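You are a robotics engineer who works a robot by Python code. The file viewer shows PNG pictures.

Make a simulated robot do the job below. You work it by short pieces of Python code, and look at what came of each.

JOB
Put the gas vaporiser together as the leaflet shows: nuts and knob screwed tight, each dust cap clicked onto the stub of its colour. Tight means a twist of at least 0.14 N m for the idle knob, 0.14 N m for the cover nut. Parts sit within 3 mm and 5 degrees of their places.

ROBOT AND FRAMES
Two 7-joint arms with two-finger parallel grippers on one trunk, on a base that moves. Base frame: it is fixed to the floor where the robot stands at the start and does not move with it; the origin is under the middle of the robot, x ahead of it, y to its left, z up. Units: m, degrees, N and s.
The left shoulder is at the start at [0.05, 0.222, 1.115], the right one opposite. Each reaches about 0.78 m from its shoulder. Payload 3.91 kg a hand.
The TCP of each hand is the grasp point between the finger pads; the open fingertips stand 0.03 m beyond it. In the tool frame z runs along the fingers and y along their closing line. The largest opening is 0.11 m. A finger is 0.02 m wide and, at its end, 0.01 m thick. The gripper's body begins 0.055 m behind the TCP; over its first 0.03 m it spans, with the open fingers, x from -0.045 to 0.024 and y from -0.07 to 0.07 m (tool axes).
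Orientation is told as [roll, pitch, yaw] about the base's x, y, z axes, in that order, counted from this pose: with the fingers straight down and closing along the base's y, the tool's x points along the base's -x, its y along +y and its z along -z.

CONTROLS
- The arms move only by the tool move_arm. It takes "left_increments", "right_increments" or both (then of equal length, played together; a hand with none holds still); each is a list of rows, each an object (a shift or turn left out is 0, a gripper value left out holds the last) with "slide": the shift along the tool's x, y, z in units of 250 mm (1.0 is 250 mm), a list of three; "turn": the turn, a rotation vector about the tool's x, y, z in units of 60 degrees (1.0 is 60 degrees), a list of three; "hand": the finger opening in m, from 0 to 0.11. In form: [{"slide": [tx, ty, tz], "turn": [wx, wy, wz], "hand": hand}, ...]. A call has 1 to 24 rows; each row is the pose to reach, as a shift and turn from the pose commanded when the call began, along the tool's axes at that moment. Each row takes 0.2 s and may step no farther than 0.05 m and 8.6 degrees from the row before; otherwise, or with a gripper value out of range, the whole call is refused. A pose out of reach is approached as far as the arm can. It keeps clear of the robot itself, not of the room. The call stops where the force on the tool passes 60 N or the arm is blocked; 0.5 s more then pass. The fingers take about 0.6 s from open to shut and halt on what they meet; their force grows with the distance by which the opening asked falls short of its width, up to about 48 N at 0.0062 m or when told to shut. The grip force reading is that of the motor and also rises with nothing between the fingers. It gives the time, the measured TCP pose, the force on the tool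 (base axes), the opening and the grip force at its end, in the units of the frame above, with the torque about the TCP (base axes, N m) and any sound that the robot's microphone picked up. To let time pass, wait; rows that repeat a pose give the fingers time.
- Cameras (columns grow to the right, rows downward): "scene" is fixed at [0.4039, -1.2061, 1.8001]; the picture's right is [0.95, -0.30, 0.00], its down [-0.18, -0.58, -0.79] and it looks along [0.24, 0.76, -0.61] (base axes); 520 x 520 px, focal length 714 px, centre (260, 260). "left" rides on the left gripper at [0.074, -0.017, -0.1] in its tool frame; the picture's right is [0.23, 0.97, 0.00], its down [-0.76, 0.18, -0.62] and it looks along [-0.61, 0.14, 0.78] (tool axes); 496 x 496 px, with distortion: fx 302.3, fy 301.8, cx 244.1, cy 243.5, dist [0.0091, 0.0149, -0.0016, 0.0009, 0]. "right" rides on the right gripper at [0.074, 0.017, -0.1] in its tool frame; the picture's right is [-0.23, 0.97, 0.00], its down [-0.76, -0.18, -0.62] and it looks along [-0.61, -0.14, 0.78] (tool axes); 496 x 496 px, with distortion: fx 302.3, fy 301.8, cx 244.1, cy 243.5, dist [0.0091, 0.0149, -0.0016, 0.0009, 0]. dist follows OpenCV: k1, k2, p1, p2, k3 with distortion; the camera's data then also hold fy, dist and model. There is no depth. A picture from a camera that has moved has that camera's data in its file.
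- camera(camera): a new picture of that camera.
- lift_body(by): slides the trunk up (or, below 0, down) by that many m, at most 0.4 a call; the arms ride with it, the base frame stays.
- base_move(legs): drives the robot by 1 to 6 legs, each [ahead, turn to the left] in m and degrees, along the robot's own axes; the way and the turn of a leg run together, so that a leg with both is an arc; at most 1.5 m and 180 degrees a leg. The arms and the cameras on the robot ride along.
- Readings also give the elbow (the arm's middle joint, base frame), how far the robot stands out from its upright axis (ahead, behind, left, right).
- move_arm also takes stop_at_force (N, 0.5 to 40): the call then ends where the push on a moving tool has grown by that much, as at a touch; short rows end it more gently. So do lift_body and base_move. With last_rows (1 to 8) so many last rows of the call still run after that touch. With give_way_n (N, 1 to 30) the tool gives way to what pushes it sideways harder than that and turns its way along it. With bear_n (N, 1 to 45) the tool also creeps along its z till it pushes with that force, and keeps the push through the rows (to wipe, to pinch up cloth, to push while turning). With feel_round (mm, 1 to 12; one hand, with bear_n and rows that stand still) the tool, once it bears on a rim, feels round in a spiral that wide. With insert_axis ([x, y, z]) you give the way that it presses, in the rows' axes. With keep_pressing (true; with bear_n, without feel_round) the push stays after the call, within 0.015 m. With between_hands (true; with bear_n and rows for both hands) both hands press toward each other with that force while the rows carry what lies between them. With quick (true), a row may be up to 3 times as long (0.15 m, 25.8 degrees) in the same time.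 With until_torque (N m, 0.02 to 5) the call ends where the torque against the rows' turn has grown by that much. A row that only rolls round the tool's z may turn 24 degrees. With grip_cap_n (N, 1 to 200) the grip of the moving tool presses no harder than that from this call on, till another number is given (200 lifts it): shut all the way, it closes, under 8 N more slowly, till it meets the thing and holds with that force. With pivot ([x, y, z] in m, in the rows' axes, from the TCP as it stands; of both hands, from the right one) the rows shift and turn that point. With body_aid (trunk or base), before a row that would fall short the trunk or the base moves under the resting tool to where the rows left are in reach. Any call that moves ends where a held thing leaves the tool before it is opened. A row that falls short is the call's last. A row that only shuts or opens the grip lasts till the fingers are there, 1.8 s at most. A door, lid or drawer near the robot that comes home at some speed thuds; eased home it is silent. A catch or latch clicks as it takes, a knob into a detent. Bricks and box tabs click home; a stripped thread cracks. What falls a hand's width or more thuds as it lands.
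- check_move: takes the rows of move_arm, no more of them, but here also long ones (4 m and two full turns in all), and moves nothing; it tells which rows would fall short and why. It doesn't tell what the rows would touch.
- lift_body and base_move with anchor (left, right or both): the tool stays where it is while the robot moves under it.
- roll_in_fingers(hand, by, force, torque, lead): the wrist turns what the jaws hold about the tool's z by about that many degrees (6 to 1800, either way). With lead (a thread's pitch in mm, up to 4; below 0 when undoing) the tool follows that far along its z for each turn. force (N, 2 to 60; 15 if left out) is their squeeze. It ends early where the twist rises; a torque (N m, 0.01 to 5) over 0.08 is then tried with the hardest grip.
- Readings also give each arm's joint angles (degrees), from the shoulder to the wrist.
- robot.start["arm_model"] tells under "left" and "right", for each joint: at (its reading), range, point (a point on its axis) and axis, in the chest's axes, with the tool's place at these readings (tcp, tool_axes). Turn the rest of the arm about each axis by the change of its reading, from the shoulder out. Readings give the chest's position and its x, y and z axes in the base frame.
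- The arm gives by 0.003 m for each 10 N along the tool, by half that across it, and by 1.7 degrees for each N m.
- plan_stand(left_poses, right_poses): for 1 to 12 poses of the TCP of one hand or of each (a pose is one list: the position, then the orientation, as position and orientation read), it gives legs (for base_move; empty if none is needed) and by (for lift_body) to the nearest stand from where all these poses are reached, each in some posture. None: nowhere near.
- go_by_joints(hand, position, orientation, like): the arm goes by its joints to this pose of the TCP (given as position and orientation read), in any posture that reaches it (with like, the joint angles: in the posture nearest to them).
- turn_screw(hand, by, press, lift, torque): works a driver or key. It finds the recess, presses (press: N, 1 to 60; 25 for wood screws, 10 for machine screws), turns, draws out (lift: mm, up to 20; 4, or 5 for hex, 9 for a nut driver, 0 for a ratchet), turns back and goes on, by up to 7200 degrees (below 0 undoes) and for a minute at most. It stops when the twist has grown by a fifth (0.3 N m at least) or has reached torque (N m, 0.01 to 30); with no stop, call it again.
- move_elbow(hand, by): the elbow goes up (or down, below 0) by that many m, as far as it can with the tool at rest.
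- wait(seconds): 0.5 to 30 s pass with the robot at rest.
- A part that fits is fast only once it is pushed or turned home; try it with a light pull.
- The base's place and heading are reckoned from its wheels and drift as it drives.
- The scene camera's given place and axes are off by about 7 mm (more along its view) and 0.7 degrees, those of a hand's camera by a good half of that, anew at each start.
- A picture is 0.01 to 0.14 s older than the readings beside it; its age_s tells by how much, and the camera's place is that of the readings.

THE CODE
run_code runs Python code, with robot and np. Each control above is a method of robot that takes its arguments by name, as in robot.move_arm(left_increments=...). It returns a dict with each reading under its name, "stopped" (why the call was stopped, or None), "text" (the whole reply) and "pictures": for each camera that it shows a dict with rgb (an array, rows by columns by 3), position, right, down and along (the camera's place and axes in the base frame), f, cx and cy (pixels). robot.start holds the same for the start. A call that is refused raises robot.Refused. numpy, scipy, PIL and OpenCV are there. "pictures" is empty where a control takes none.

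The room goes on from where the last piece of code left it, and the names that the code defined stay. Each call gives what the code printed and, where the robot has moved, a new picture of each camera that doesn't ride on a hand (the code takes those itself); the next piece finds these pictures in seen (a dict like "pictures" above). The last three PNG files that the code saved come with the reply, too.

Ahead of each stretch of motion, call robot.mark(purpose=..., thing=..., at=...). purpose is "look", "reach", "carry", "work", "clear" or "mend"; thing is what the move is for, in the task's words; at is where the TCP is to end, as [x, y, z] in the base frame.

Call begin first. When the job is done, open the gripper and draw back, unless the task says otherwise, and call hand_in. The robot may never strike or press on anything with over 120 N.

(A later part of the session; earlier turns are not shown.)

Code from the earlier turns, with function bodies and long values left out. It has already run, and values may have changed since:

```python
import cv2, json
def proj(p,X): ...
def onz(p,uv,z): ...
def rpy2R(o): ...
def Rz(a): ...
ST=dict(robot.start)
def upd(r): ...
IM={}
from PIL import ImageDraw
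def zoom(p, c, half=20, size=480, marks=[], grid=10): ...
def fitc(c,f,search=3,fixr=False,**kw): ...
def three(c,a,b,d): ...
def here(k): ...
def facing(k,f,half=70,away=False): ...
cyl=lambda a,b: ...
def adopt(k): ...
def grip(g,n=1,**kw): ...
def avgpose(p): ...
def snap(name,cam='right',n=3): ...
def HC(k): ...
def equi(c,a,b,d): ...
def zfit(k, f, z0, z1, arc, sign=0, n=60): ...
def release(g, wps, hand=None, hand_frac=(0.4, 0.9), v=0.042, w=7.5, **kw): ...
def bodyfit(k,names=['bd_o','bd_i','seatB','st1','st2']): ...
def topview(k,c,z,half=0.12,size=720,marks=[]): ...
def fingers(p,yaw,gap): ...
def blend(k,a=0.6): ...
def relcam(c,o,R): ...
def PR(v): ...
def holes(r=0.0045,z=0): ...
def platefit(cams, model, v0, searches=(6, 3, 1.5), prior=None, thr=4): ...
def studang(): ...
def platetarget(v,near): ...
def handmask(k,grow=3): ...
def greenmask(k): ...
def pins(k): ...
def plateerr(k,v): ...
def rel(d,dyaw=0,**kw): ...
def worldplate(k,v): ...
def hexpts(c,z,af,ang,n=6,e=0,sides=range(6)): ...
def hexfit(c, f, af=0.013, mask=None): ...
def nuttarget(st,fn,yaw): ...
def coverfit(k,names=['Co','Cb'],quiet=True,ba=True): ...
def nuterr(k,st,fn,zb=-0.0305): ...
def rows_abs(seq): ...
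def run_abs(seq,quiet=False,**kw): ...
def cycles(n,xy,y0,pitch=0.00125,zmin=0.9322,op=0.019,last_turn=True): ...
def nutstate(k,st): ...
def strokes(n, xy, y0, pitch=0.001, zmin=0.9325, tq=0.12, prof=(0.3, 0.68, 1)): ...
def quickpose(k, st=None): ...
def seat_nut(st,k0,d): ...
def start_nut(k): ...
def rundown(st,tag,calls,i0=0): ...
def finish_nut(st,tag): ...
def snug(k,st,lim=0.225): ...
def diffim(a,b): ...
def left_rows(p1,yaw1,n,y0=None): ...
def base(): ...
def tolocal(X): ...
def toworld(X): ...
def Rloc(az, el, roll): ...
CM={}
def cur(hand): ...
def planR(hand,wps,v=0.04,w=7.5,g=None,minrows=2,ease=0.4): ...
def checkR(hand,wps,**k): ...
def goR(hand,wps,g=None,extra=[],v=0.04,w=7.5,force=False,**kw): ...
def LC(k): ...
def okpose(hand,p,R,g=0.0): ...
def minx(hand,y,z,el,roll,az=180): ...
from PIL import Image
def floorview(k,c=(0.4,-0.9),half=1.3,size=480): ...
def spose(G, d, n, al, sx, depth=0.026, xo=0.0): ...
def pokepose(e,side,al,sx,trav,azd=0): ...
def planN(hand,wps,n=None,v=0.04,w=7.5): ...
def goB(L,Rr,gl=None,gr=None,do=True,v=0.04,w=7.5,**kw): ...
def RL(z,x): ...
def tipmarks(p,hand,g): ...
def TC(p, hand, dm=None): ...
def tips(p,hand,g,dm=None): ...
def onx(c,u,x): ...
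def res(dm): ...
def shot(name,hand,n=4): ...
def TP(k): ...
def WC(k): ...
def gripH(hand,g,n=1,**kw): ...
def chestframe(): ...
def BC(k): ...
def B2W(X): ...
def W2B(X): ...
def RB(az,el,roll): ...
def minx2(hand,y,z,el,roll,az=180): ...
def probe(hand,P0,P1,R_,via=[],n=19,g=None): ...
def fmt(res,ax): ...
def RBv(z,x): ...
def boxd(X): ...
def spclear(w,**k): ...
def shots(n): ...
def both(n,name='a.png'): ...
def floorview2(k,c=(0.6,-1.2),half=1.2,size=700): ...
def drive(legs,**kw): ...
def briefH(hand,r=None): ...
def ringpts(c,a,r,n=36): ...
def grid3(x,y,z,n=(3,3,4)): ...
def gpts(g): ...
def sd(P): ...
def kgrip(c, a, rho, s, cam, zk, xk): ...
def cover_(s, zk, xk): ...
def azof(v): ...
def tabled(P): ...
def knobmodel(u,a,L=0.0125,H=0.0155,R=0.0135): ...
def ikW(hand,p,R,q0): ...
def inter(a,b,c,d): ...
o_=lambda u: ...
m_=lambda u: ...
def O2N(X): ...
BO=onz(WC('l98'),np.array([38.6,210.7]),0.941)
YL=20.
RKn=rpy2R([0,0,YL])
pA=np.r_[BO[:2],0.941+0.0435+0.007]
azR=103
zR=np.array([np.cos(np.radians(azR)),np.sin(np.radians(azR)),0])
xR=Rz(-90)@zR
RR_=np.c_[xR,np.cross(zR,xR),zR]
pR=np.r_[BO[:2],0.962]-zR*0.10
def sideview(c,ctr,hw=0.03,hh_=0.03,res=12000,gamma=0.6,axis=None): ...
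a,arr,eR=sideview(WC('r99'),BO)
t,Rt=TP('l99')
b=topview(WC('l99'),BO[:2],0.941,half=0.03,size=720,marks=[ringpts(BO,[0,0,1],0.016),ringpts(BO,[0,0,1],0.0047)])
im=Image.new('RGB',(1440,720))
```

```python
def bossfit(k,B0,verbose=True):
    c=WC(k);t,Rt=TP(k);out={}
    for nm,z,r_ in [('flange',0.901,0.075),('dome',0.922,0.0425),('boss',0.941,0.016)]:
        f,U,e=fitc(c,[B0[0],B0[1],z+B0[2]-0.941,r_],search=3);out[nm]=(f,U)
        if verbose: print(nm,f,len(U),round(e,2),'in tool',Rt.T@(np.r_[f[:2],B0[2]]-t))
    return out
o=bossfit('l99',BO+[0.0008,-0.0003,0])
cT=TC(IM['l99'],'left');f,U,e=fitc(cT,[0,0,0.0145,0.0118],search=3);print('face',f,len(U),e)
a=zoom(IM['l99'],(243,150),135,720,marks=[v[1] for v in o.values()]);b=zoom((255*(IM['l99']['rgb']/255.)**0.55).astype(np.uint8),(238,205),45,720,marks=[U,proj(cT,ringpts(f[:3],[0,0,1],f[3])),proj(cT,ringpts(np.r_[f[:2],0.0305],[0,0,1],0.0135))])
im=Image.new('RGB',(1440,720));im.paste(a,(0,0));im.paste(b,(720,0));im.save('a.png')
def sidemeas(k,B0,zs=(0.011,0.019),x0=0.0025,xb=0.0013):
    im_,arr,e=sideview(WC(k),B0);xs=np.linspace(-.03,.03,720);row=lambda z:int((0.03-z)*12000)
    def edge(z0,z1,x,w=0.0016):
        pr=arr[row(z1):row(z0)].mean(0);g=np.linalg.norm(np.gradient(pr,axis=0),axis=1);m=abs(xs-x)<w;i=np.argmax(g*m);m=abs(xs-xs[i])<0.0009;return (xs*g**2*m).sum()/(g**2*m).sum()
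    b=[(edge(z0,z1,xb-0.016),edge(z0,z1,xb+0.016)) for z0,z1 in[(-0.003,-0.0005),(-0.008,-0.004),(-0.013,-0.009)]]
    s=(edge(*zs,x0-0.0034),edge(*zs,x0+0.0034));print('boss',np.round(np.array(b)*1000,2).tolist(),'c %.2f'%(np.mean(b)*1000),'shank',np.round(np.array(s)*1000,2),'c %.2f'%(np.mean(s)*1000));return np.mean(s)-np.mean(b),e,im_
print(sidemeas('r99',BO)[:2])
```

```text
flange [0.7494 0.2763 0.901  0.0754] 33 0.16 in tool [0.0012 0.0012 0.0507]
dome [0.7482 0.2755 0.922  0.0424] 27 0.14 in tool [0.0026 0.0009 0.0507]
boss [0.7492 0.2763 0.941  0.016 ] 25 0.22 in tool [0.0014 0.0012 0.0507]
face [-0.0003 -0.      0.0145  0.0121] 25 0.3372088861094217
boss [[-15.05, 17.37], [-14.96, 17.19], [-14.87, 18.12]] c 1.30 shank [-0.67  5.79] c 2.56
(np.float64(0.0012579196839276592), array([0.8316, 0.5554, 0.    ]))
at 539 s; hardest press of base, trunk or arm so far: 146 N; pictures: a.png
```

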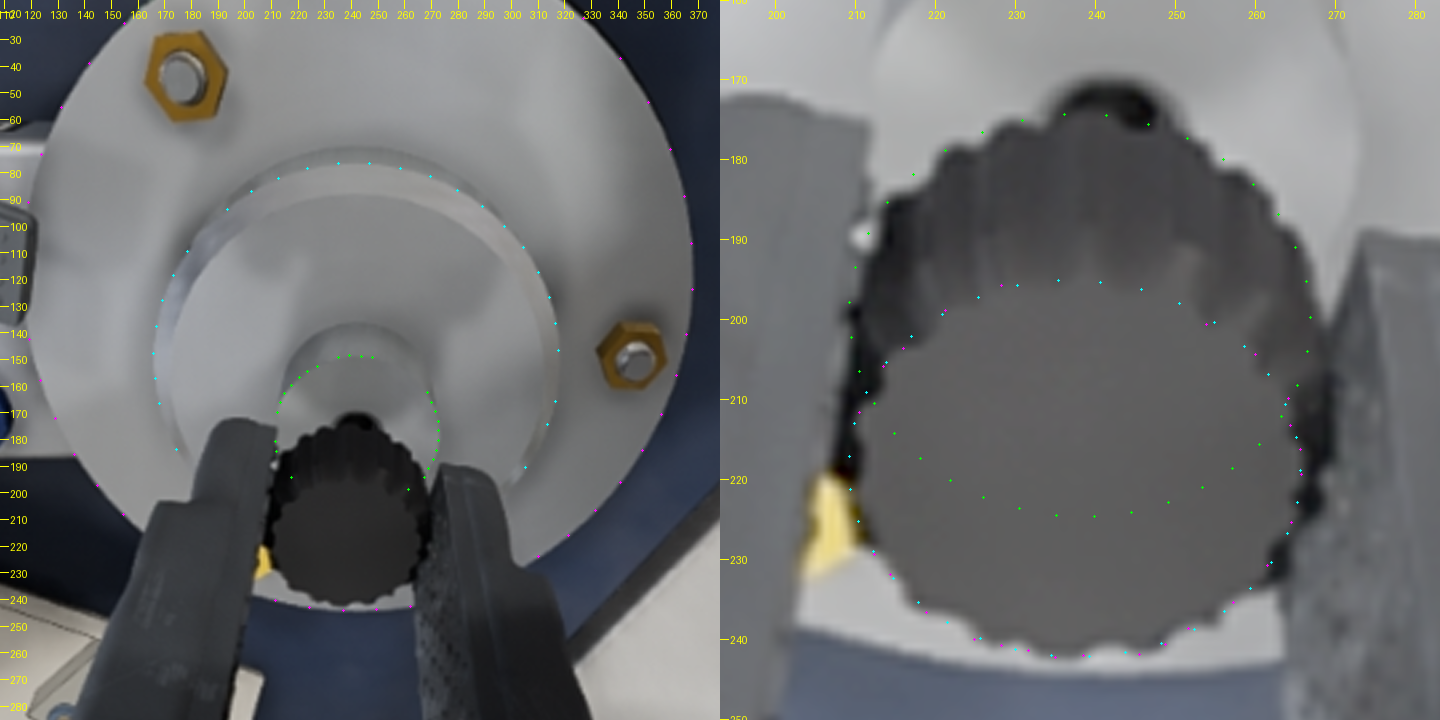

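```python
def knoboff(n,B0,zs=None):
    shot('l%s'%n,'left',6);shot('r%s'%n,'right',8);k='l%s'%n
    t,Rt=TP(k);o=bossfit(k,B0,verbose=False);c=(o['flange'][0][:2]+o['boss'][0][:2])/2;bt=Rt.T@(np.r_[c,0.941]-t)
    print('tcp',t,'boss',c,'in tool mm',(bt*1000).round(2),'radii',o['flange'][0][3].round(4),o['boss'][0][3].round(4))
    zu=t[2]-0.941-0.0305+0.0013
    d,e,im_=sidemeas('r%s'%n,BO,zs=zs or(max(zu-0.010,0.003),zu-0.002),x0=0.0013)
    # offset of the boss from the shank: tool y from the left camera, the rest from the side view
    A_=np.array([Rt[:2,1],e[:2]]);v=np.linalg.solve(A_,[bt[1],-d]);print('shift needed mm',(v*1000).round(2))
    im=Image.new('RGB',(1440,720));im.paste(im_,(0,0));im.paste(zoom(IM[k],(240,190),60,720,marks=[o['boss'][1]]),(720,0));im.save('a.png');return np.r_[v,0]
B1=np.array([0.7493,0.2763,0.941])
p0,R0_=cur('left');d=Rt@[0.0016,0.0012,0];d[2]=-0.0053
r=goR('left',[(p0+d*[0.8,0.8,1],R0_)],v=0.003)
v=knoboff(100,B1)
```

```text
t 540.7 left body [0.5064 0.0691 0.9869] pos [0.7495, 0.275, 0.9869] [0.2, -0.3, 20.0] F [1.3, 0.1, -0.1] gap 0.0265 11.6 q [81.5, 19.2, -87.3, 76.8, 81.8, -88.2, 60.6] chest [0.2855, 0.0607, 1.2306]
   None ["left joints allow a turn about the tool's z of: [230.0, -110.0]", 'hardest press of base, trunk or arm so far: 146 N', 'stops so far: 2']
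tcp [0.7493 0.2754 0.9871] boss [0.7493 0.2756] in tool mm [ 0.14 -0.01 46.08] radii 0.0754 0.0163
boss [[-15.05, 17.5], [-14.95, 17.46], [-14.82, 18.19]] c 1.39 shank [-1.15  5.25] c 2.05
shift needed mm [-0.63 -0.24]
at 541 s; hardest press of base, trunk or arm so far: 146 N; pictures: scene, a.png
```

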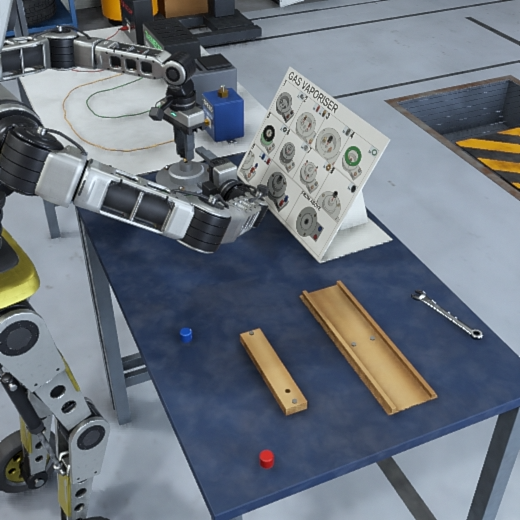

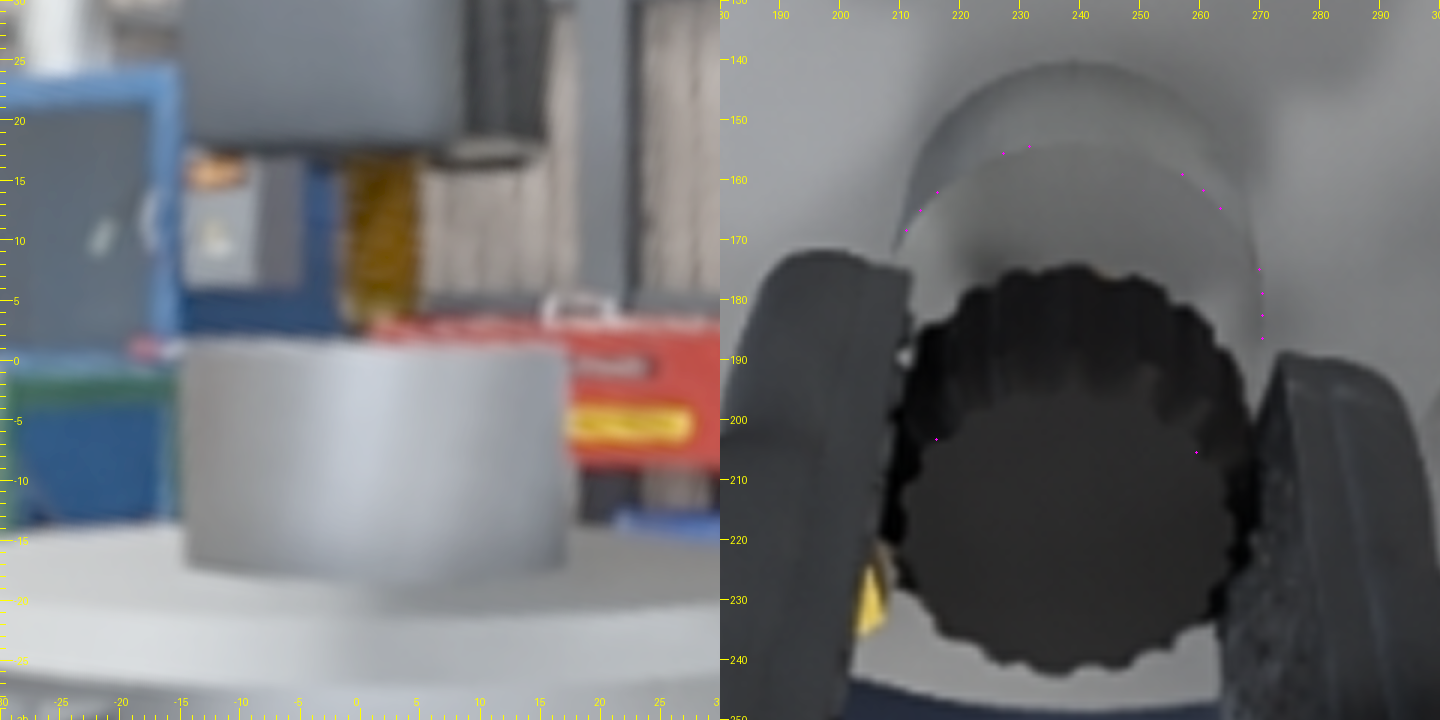

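```python
p0,R0_=cur('left')
r=goR('left',[(p0+v*1.0+[0,0,-0.0009],R0_)],v=0.003)
v=knoboff(101,B1)
```

```text
t 541.2 left body [0.5067 0.0701 0.9854] pos [0.7495, 0.276, 0.9854] [0.2, -0.3, 20.0] F [1.0, -0.2, -0.3] gap 0.0265 11.8 q [81.4, 19.2, -87.3, 76.8, 81.7, -88.1, 60.6] chest [0.2855, 0.0607, 1.2306]
   None ["left joints allow a turn about the tool's z of: [230.0, -110.0]", 'hardest press of base, trunk or arm so far: 146 N', 'stops so far: 2']
tcp [0.7492 0.2755 0.9862] boss [0.7492 0.2759] in tool mm [ 0.13  0.17 45.21] radii 0.0755 0.0159
boss [[-15.09, 17.49], [-14.97, 17.47], [-14.84, 18.09]] c 1.36 shank [-2.    5.06] c 1.53
shift needed mm [-0.26  0.08]
at 541 s; hardest press of base, trunk or arm so far: 146 N; pictures: scene, a.png
```

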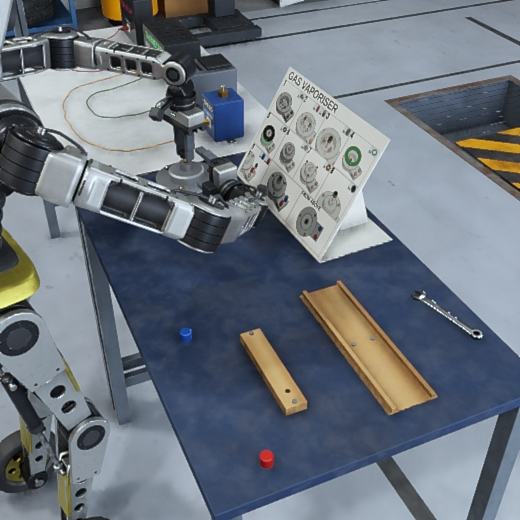

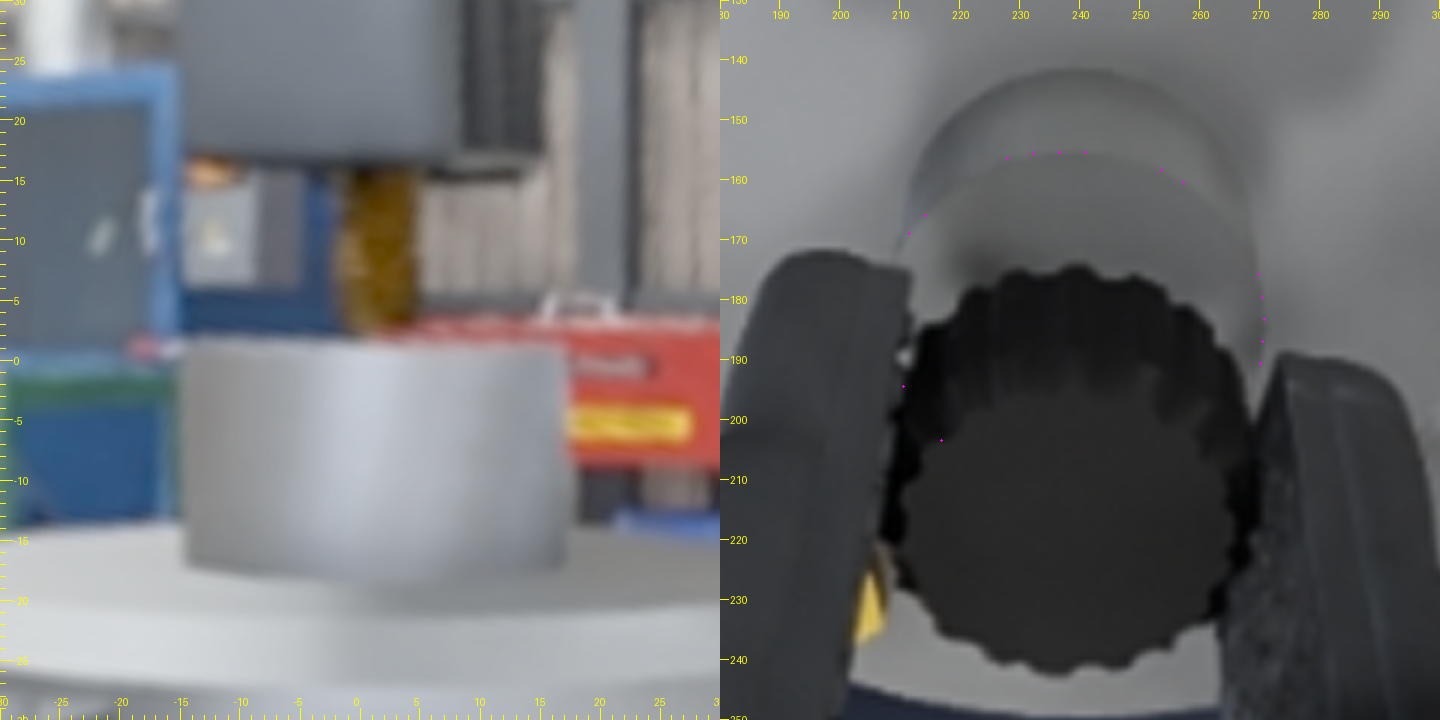

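```python
p0,R0_=cur('left');PIN=p0+v
r=goR('left',[(PIN+[0,0,-0.0005],R0_),(PIN+[0,0,-0.009],R0_)],v=0.0007,stop_at_force=1.5)
v=knoboff(102,B1,zs=(0.004,0.008))
```

```text
t 545.3 left body [0.5053 0.0706 0.9769] pos [0.7478, 0.2753, 0.9769] [0.2, -0.4, 20.1] F [3.5, -0.2, -0.1] gap 0.0265 12.0 q [80.5, 19.4, -87.6, 77.0, 81.0, -87.3, 60.7] chest [0.2853, 0.0599, 1.2298]
   stopped in row 15 (left hand): the force on the tool changed by as much as was asked; the commanded pose now lies on the row's line, as far along as the tool got ["left joints allow a turn about the tool's z of: [230.0, -110.0]", 'hardest press of base, trunk or arm so far: 146 N', 'stops so far: 2', "stopped in row 15 (left hand): the force on the tool changed by as much as was asked; the commanded pose now lies on the row's line, as far along as the tool got"]
tcp [0.7472 0.2758 0.9774] boss [0.7483 0.2763] in tool mm [-1.01 -0.03 36.42] radii 0.0754 0.0164
boss [[-14.94, 17.47], [-14.95, 17.23], [-14.81, 18.31]] c 1.39 shank [-2.28  4.45] c 1.09
shift needed mm [0.31 0.08]
at 545 s; hardest press of base, trunk or arm so far: 146 N; pictures: scene, a.png
```

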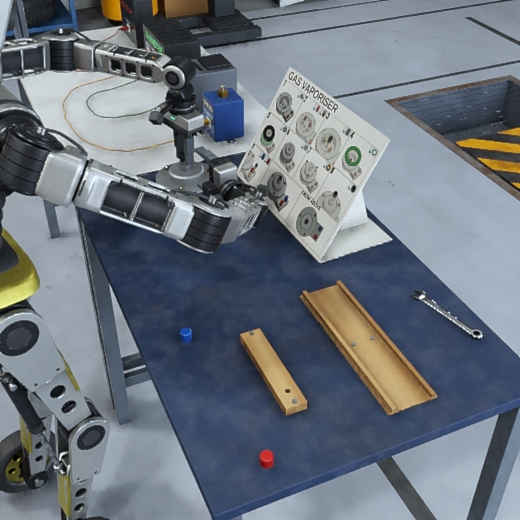

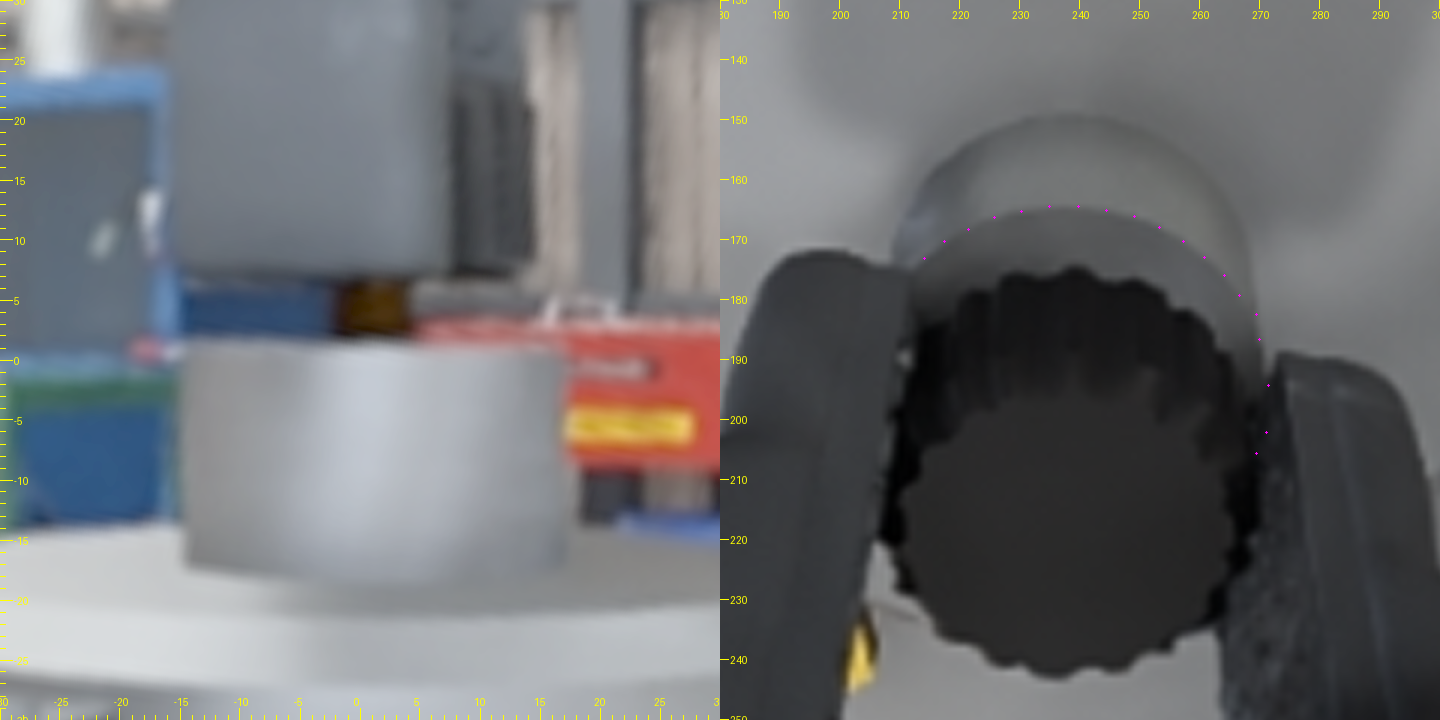

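```python
def relL(d,n=2,**kw):
    R0_=rpy2R(ST['left_orientation']);rows=[{'slide':list(map(float,R0_.T@np.array(d)*(i+1)/n/0.25))} for i in range(n)]
    r=upd(robot.move_arm(left_increments=rows,**kw));CM.pop('left',None);qL(r);return r
def qL(r,h='left'): print('t',ST['clock'],ST[h+'_position'],ST[h+'_orientation'],'F',ST[h+'_wrist_force'],'M',ST[h+'_moment'],'gap',ST[h+'_finger_gap'],ST[h+'_finger_force'],'q7',ST[h+'_joint angles'][6],(r['stopped'] or '')[:90],[l for l in r['text'].split('\n') if l.split(':')[0] not in robot.start and not any(s in l for s in('allow','stopped','so far'))] or '')
robot.mark(purpose='work',thing='idle knob',at=[0.7485,0.2762,0.976])
r=relL([0.0010,0.0003,-0.0003])
r=relL([0,0,-0.002],n=4,stop_at_force=2)
v=knoboff(103,B1,zs=(0.003,0.005))
```

```text
t 545.8 [0.7477, 0.2752, 0.9769] [0.2, -0.4, 20.2] F [3.3, 0.4, 0.4] M [0.01, -0.07, 0.0] gap 0.0265 12.6 q7 60.9  
t 546.8 [0.7481, 0.275, 0.9758] [0.2, -0.3, 20.3] F [0.6, 0.3, -2.1] M [0.04, -0.01, 0.03] gap 0.0265 12.7 q7 60.6 stopped in row 2 (left hand): the force on the tool changed by as much as was asked; the c 
tcp [0.748  0.2757 0.9761] boss [0.7485 0.276 ] in tool mm [-0.4  -0.05 35.06] radii 0.0754 0.016
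boss [[-15.06, 17.38], [-14.99, 17.21], [-14.85, 18.21]] c 1.32 shank [-2.31  4.66] c 1.17
shift needed mm [0.16 0.01]
at 547 s; hardest press of base, trunk or arm so far: 146 N; pictures: scene, a.png
```

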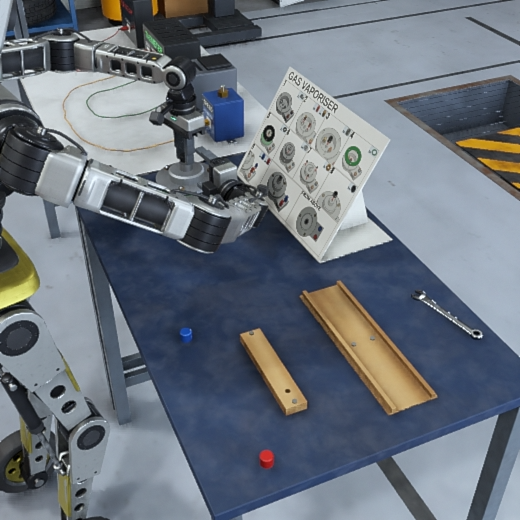

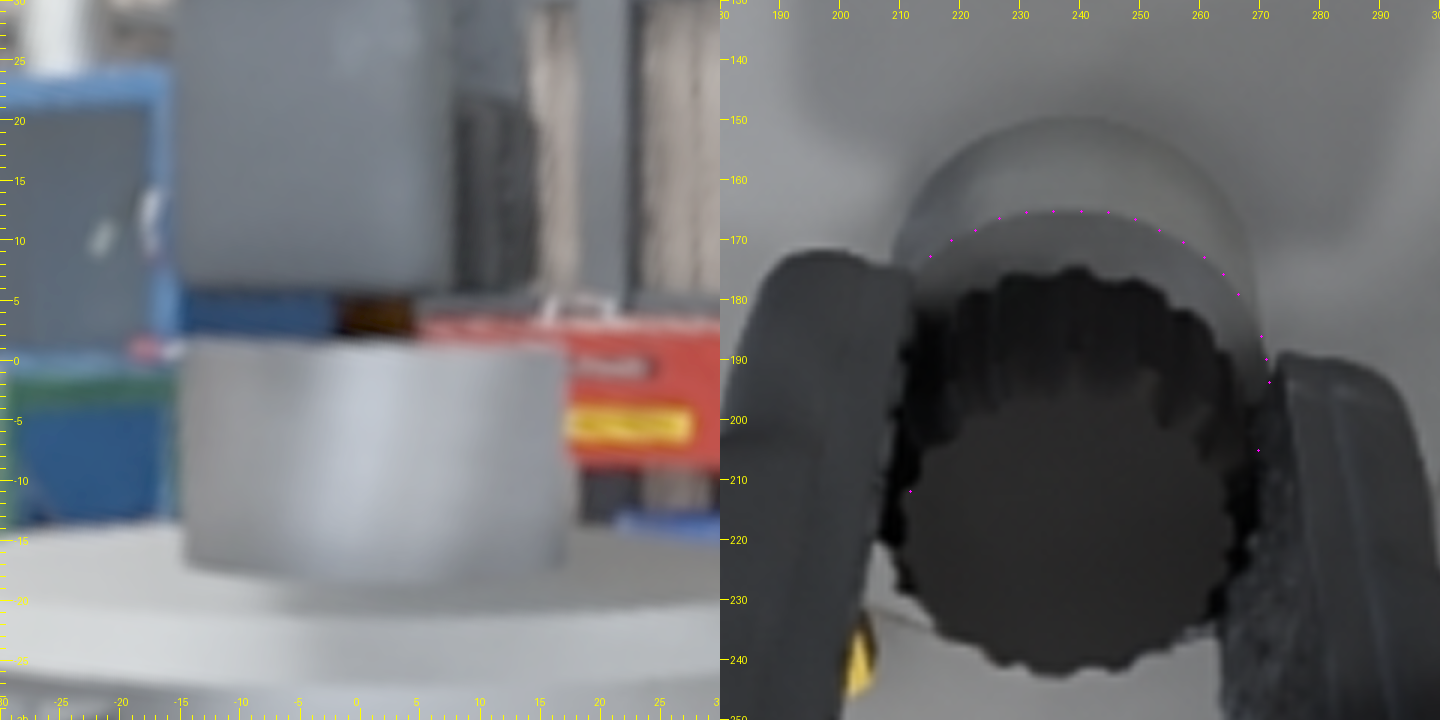

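```python
r=relL([0,0,-0.003],n=6,stop_at_force=2.5)
v=knoboff(104,B1,zs=(0.002,0.004))
```

```text
t 548.4 [0.748, 0.275, 0.9758] [0.2, -0.3, 20.2] F [0.5, 1.1, 1.0] M [0.01, -0.01, 0.01] gap 0.0265 12.5 q7 60.6 stopped in row 5 (left hand): the force on the tool changed by as much as was asked; the c 
tcp [0.7479 0.2757 0.976 ] boss [0.7484 0.276 ] in tool mm [-0.33 -0.04 35.04] radii 0.0753 0.0159
boss [[-15.11, 17.42], [-15.01, 17.37], [-14.85, 18.13]] c 1.32 shank [-2.2   4.85] c 1.32
shift needed mm [ 0.03 -0.04]
at 548 s; hardest press of base, trunk or arm so far: 146 N; pictures: scene, a.png
```

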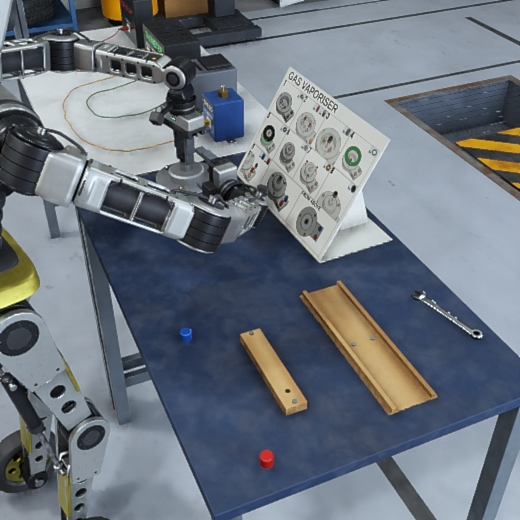

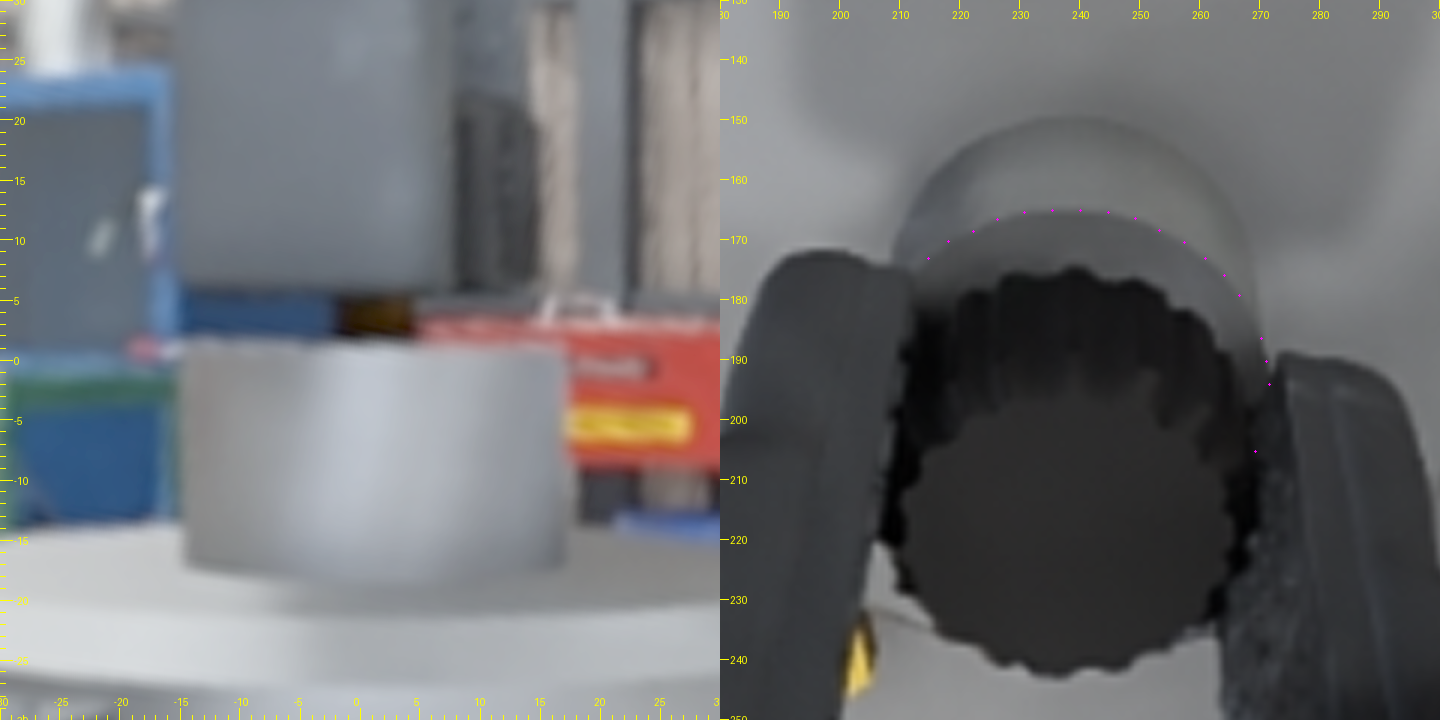

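```python
def rollrow(a,dz,g=None):
    d={'slide':[0.,0.,float(dz/0.25)],'turn':[0.,0.,float(a/60)]}
    if g is not None: d['hand']=float(g)
    return d
angs=[5,15,30,48,68,88,108,128,148,166,177,180]
rows=[rollrow(a,0.0003+0.00125*a/360) for a in angs]
t_=robot.check_move(left_increments=rows)['text'];print(t_)
if 'every row' in t_:
    r=upd(robot.move_arm(left_increments=rows,until_torque=0.12));CM.pop('left',None);qL(r)
def look(n):
    shot('l%s'%n,'left',4);shot('r%s'%n,'right',6);k='l%s'%n;t,Rt=TP(k);o=bossfit(k,B1,verbose=False);c=o['flange'][0][:2]
    print('tcp',t,'centre',c,'in tool mm',(Rt.T@(np.r_[c,0.941]-t)*1000).round(2))
    im=Image.new('RGB',(1440,720));im.paste(sideview(WC('r%s'%n),BO)[0],(0,0));im.paste(zoom(IM[k],(243,150),150,720,grid=50),(720,0));im.save('a.png')
look(105)
```

```text
every row is in reach
t 551.2 [0.7492, 0.2751, 0.9759] [0.0, 0.3, -160.2] F [3.3, 1.3, 2.1] M [0.04, 0.02, 0.02] gap 0.0265 12.1 q7 -119.8  
tcp [0.7487 0.2752 0.9762] centre [0.7481 0.275 ] in tool mm [-0.76  0.02 35.16]
at 551 s; hardest press of base, trunk or arm so far: 146 N; pictures: scene, a.png
```

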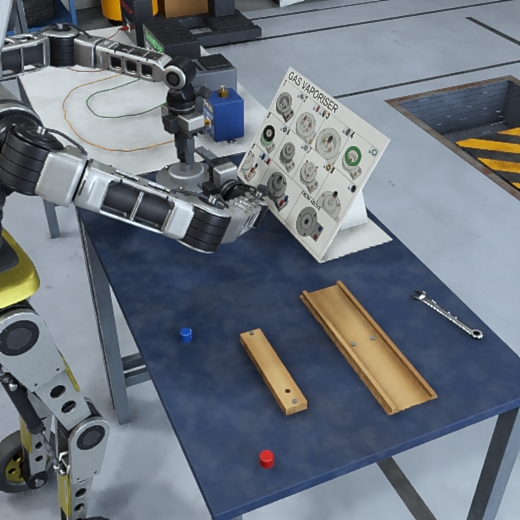

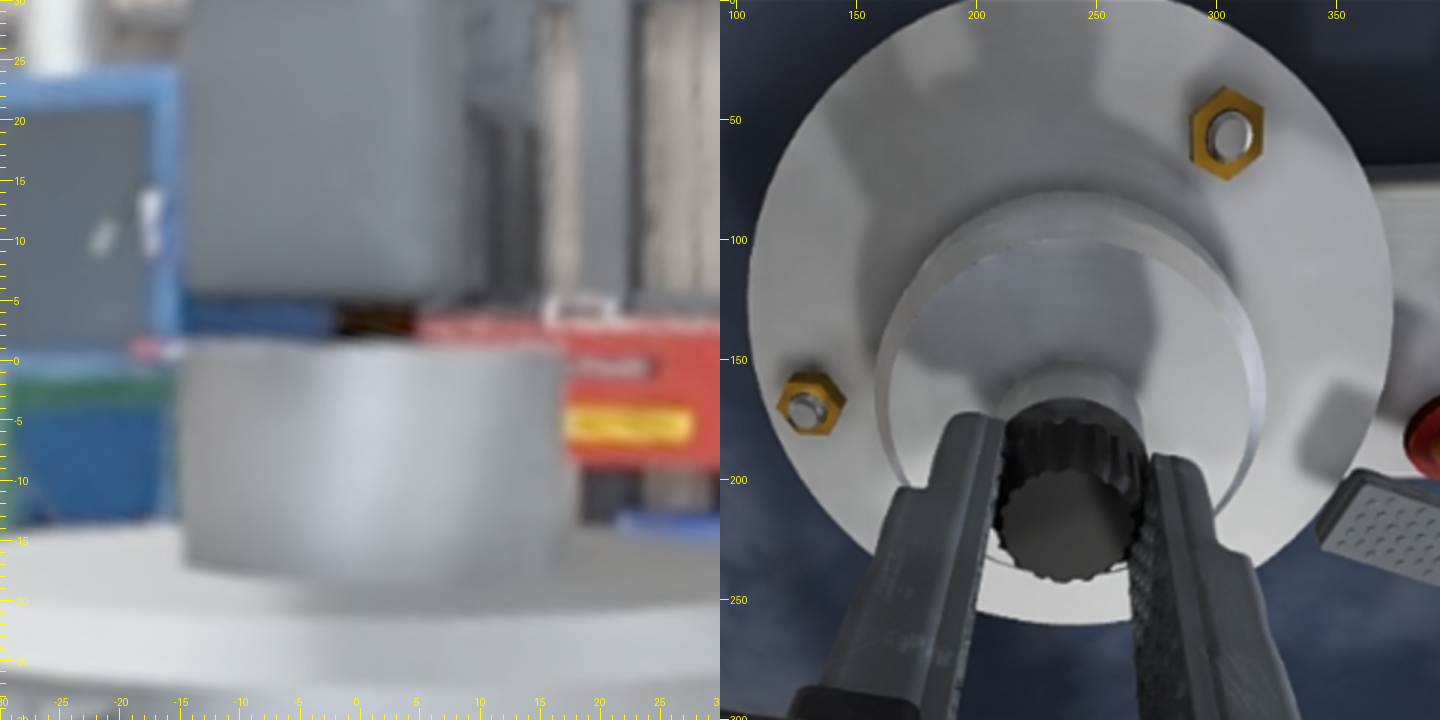

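```python
def stroke(rise=0.0009,angs=(10,32,56,80,104,128,152,172,180),tq=0.1,back=180):
    nb=int(np.ceil(back/23.5));rows=[rollrow(0,0,0.034)]+[rollrow(-back*(i+1)/nb,-rise*(i+1)/nb) for i in range(nb)]+[rollrow(-back,-rise,0.0)]
    r=upd(robot.move_arm(left_increments=rows));CM.pop('left',None)
    if r['stopped'] or not 0.024<ST['left_finger_gap']<0.029: qL(r);return r,False
    r=upd(robot.move_arm(left_increments=[rollrow(a,0.00125*a/360) for a in angs],until_torque=tq));qL(r)
    return r,not r['stopped'] and abs(ST['left_moment'][2])<0.12 and np.linalg.norm(ST['left_wrist_force'])<8
r,ok=stroke(rise=0.0018)
if ok: r,ok=stroke()
if ok: r,ok=stroke()
look(106)
```

```text
t 557.4 [0.7496, 0.277, 0.9761] [0.2, 0.1, -160.0] F [3.7, -1.5, 0.2] M [-0.03, -0.14, 0.04] gap 0.0264 13.2 q7 -119.9  
t 562.9 [0.7487, 0.2753, 0.9767] [0.1, 0.1, -160.1] F [-0.4, -1.0, 0.2] M [-0.03, 0.0, 0.02] gap 0.0264 12.1 q7 -119.7  
t 568.5 [0.7489, 0.2759, 0.9768] [0.0, 0.1, -160.2] F [-0.5, -0.1, 0.0] M [0.15, -0.02, -0.01] gap 0.0264 12.7 q7 -119.7  
tcp [0.749  0.276  0.9772] centre [0.7489 0.2758] in tool mm [-0.19  0.1  36.25]
at 568 s; hardest press of base, trunk or arm so far: 146 N; pictures: scene, a.png
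```

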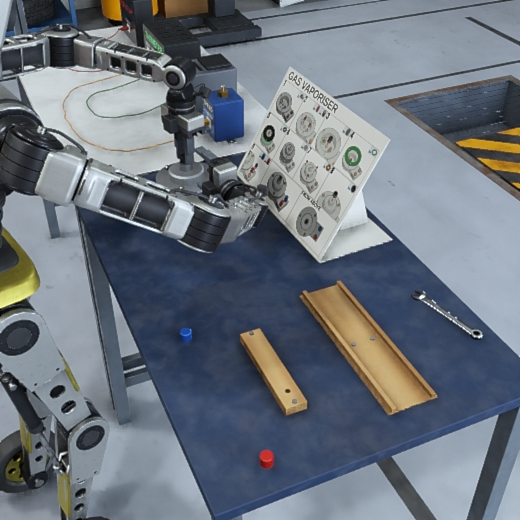

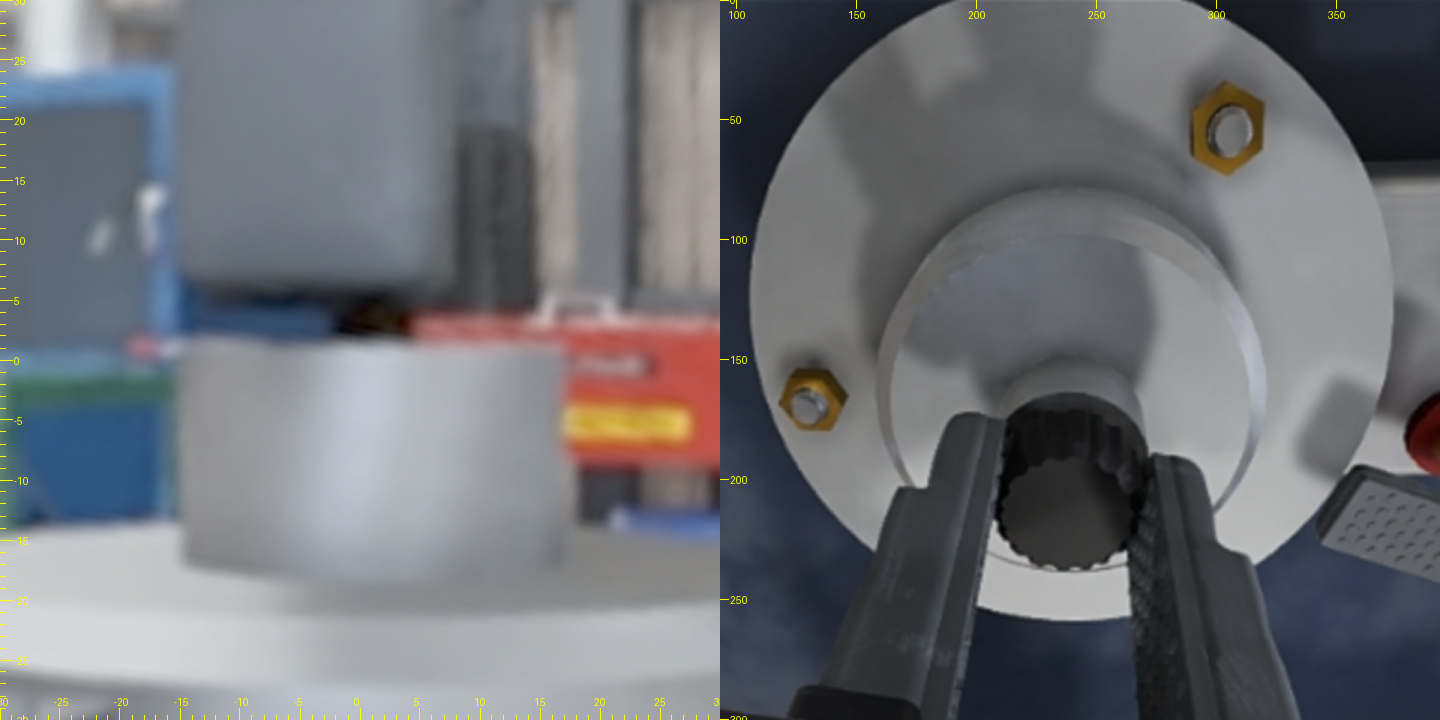

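```python
slow=(6,18,33,48,63,78,93,108,123,138,153,167,177,180)
for i in range(3):
    r,ok=stroke(rise=0.0006,angs=slow)
    if not ok: break
look(107)
```

```text
t 574.9 [0.7481, 0.2754, 0.9756] [0.1, -0.1, -160.1] F [-0.8, -2.8, -0.2] M [-0.05, 0.06, 0.06] gap 0.0264 12.3 q7 -119.7  
t 581.5 [0.7495, 0.2769, 0.977] [0.2, 0.4, -160.1] F [2.7, -0.2, 0.0] M [0.02, -0.04, 0.02] gap 0.0264 12.2 q7 -119.5  
t 588.2 [0.7466, 0.2752, 0.9765] [0.2, 0.2, -160.1] F [-0.6, -2.6, 0.1] M [0.02, -0.03, 0.08] gap 0.0264 12.5 q7 -119.7  
tcp [0.7473 0.2758 0.9772] centre [0.7481 0.2758] in tool mm [ 0.54  0.13 36.23]
at 588 s; hardest press of base, trunk or arm so far: 146 N; pictures: scene, a.png
```

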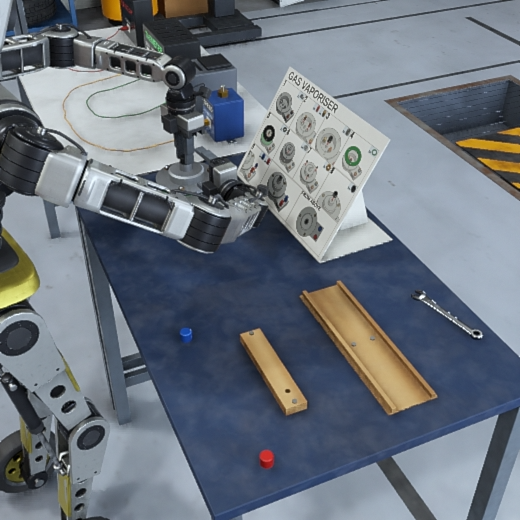

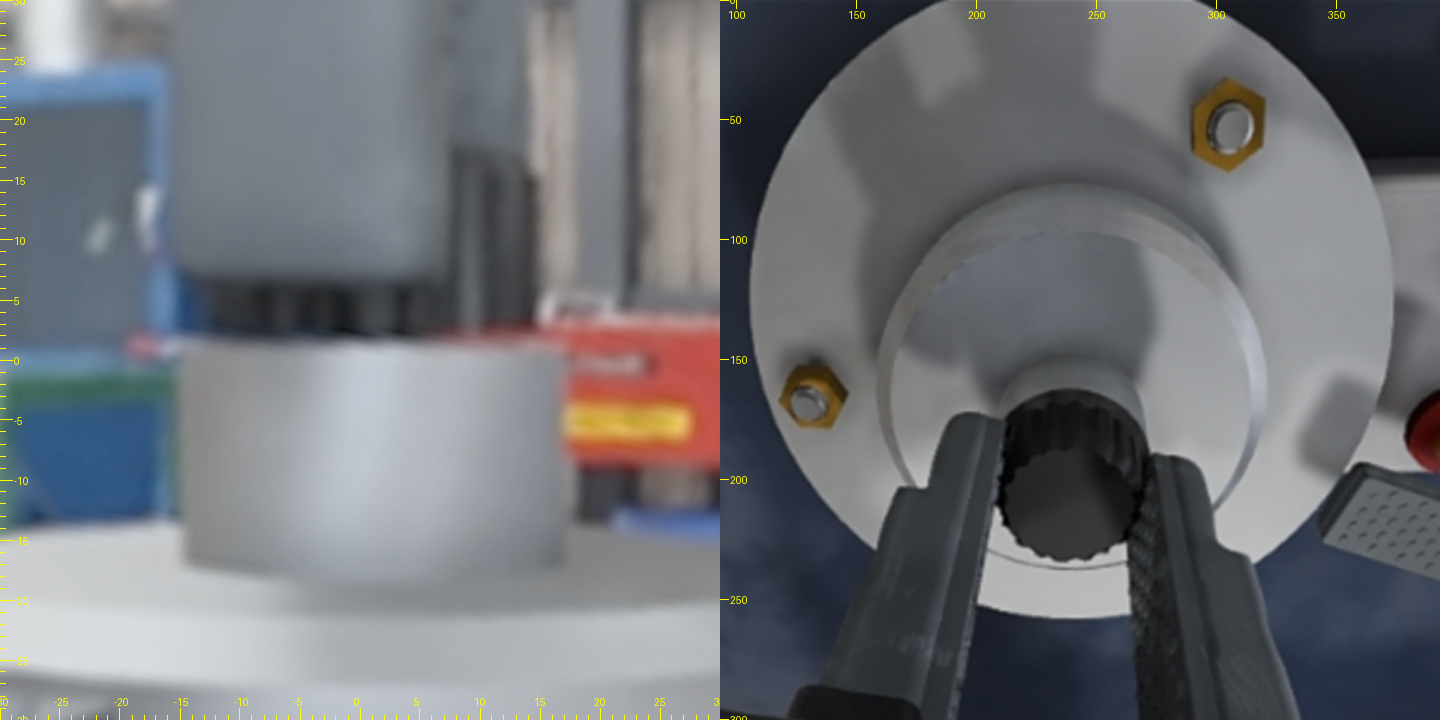

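```python
back=220;nb=10
rows=[rollrow(0,0,0.034)]+[rollrow(-back*(i+1)/nb,0) for i in range(nb)]+[rollrow(-back,0,0.0)]
t_=robot.check_move(left_increments=rows)['text'];print(t_)
if 'every row' in t_:
    r=upd(robot.move_arm(left_increments=rows,grip_cap_n=30));qL(r)
    angs=[6,20,38,56,74,92,110,126,140,151,159,165,170,175,180,185,190,195,200,205,210,215]
    if not r['stopped']:
        r=upd(robot.move_arm(left_increments=[rollrow(a,0.00125*a/360) for a in angs],until_torque=0.12));qL(r)
look(108)
```

```text
every row is in reach
t 591.8 [0.749, 0.2757, 0.9772] [0.1, 0.0, 60.2] F [0.0, -0.8, 0.0] M [0.0, 0.03, -0.01] gap 0.0266 27.3 q7 99.5  
t 594.8 [0.7468, 0.2754, 0.9758] [0.2, -0.1, -101.1] F [-0.5, -1.4, -0.5] M [-0.02, -0.02, -0.15] gap 0.0266 28.0 q7 -60.7 stopped in row 13 (left hand): the torque grew by the amount asked; the commanded pose is  
tcp [0.7473 0.2752 0.9768] centre [0.7476 0.2758] in tool mm [ 0.69  0.08 35.75]
at 595 s; hardest press of base, trunk or arm so far: 146 N; pictures: scene, a.png
```

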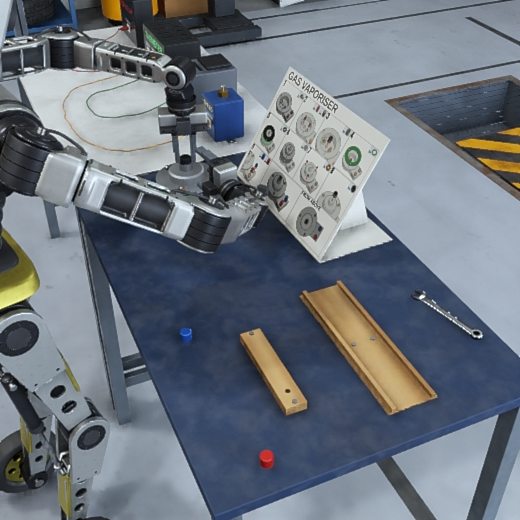

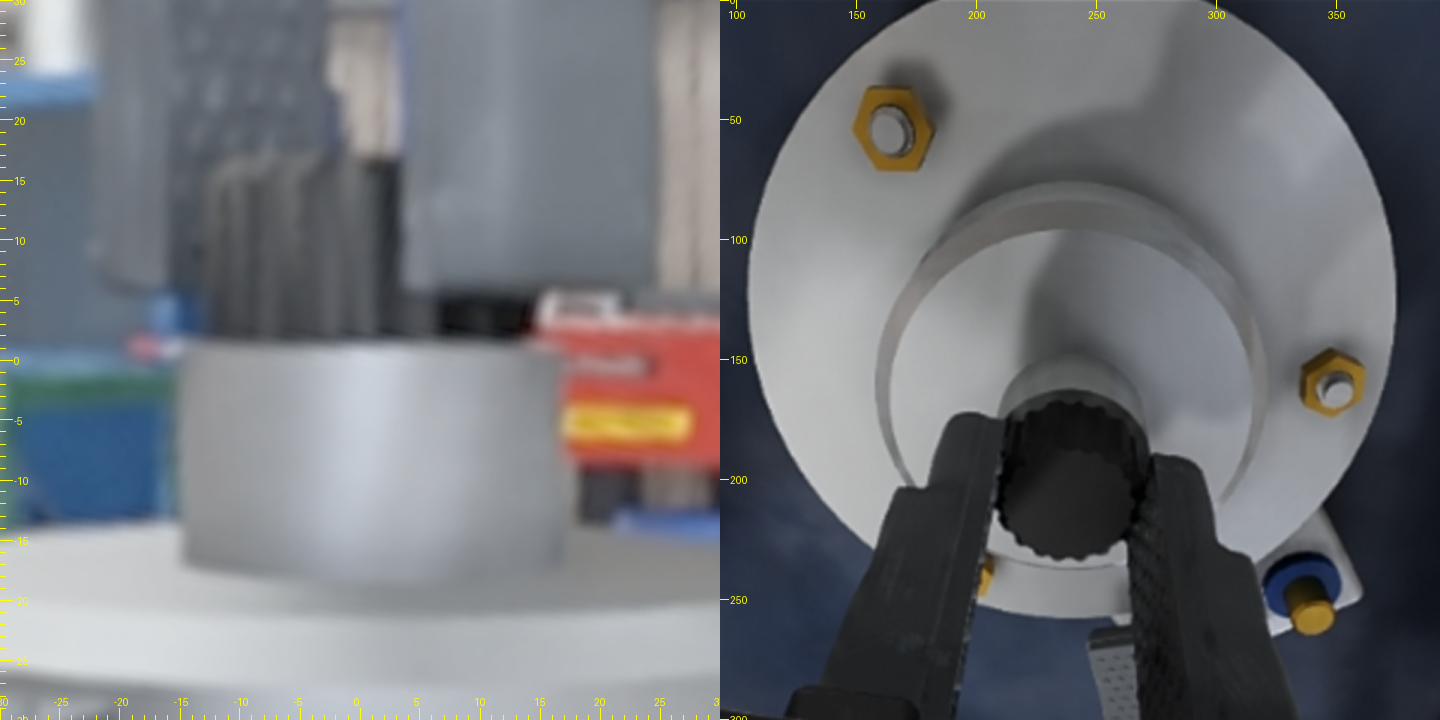

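```python
last=0
for i in range(8):
    s=4 if i==0 else 2
    r=upd(robot.move_arm(left_increments=[rollrow(s/2,0),rollrow(s,0)]));qL(r)
    m=ST['left_moment'][2]
    if r['stopped'] or m>0.27 or (m+last)/2>=0.22: break
    last=m
look(109)
im=Image.new('RGB',(1488,744));[im.paste(Image.fromarray(IM[k]['rgb']).resize((744,744),Image.LANCZOS),(744*i,0)) for i,k in enumerate(['r107','r109'])];im.save('b.png')
```

```text
t 595.5 [0.7468, 0.2755, 0.9758] [0.3, 0.0, -104.1] F [-0.5, 0.2, 0.2] M [-0.03, -0.01, 0.14] gap 0.0266 27.7 q7 -63.8  
t 596.1 [0.7468, 0.2755, 0.9758] [0.2, -0.1, -106.5] F [-0.4, -0.6, 0.1] M [0.01, -0.02, 0.24] gap 0.0266 28.4 q7 -66.0  
t 596.7 [0.7467, 0.2755, 0.9758] [0.2, -0.1, -108.6] F [-0.3, -0.1, 0.5] M [0.02, 0.01, 0.25] gap 0.0266 28.3 q7 -68.1  
tcp [0.7479 0.2751 0.9761] centre [0.7484 0.2759] in tool mm [ 0.92  0.09 35.13]
at 597 s; hardest press of base, trunk or arm so far: 146 N; pictures: scene, a.png, b.png
```

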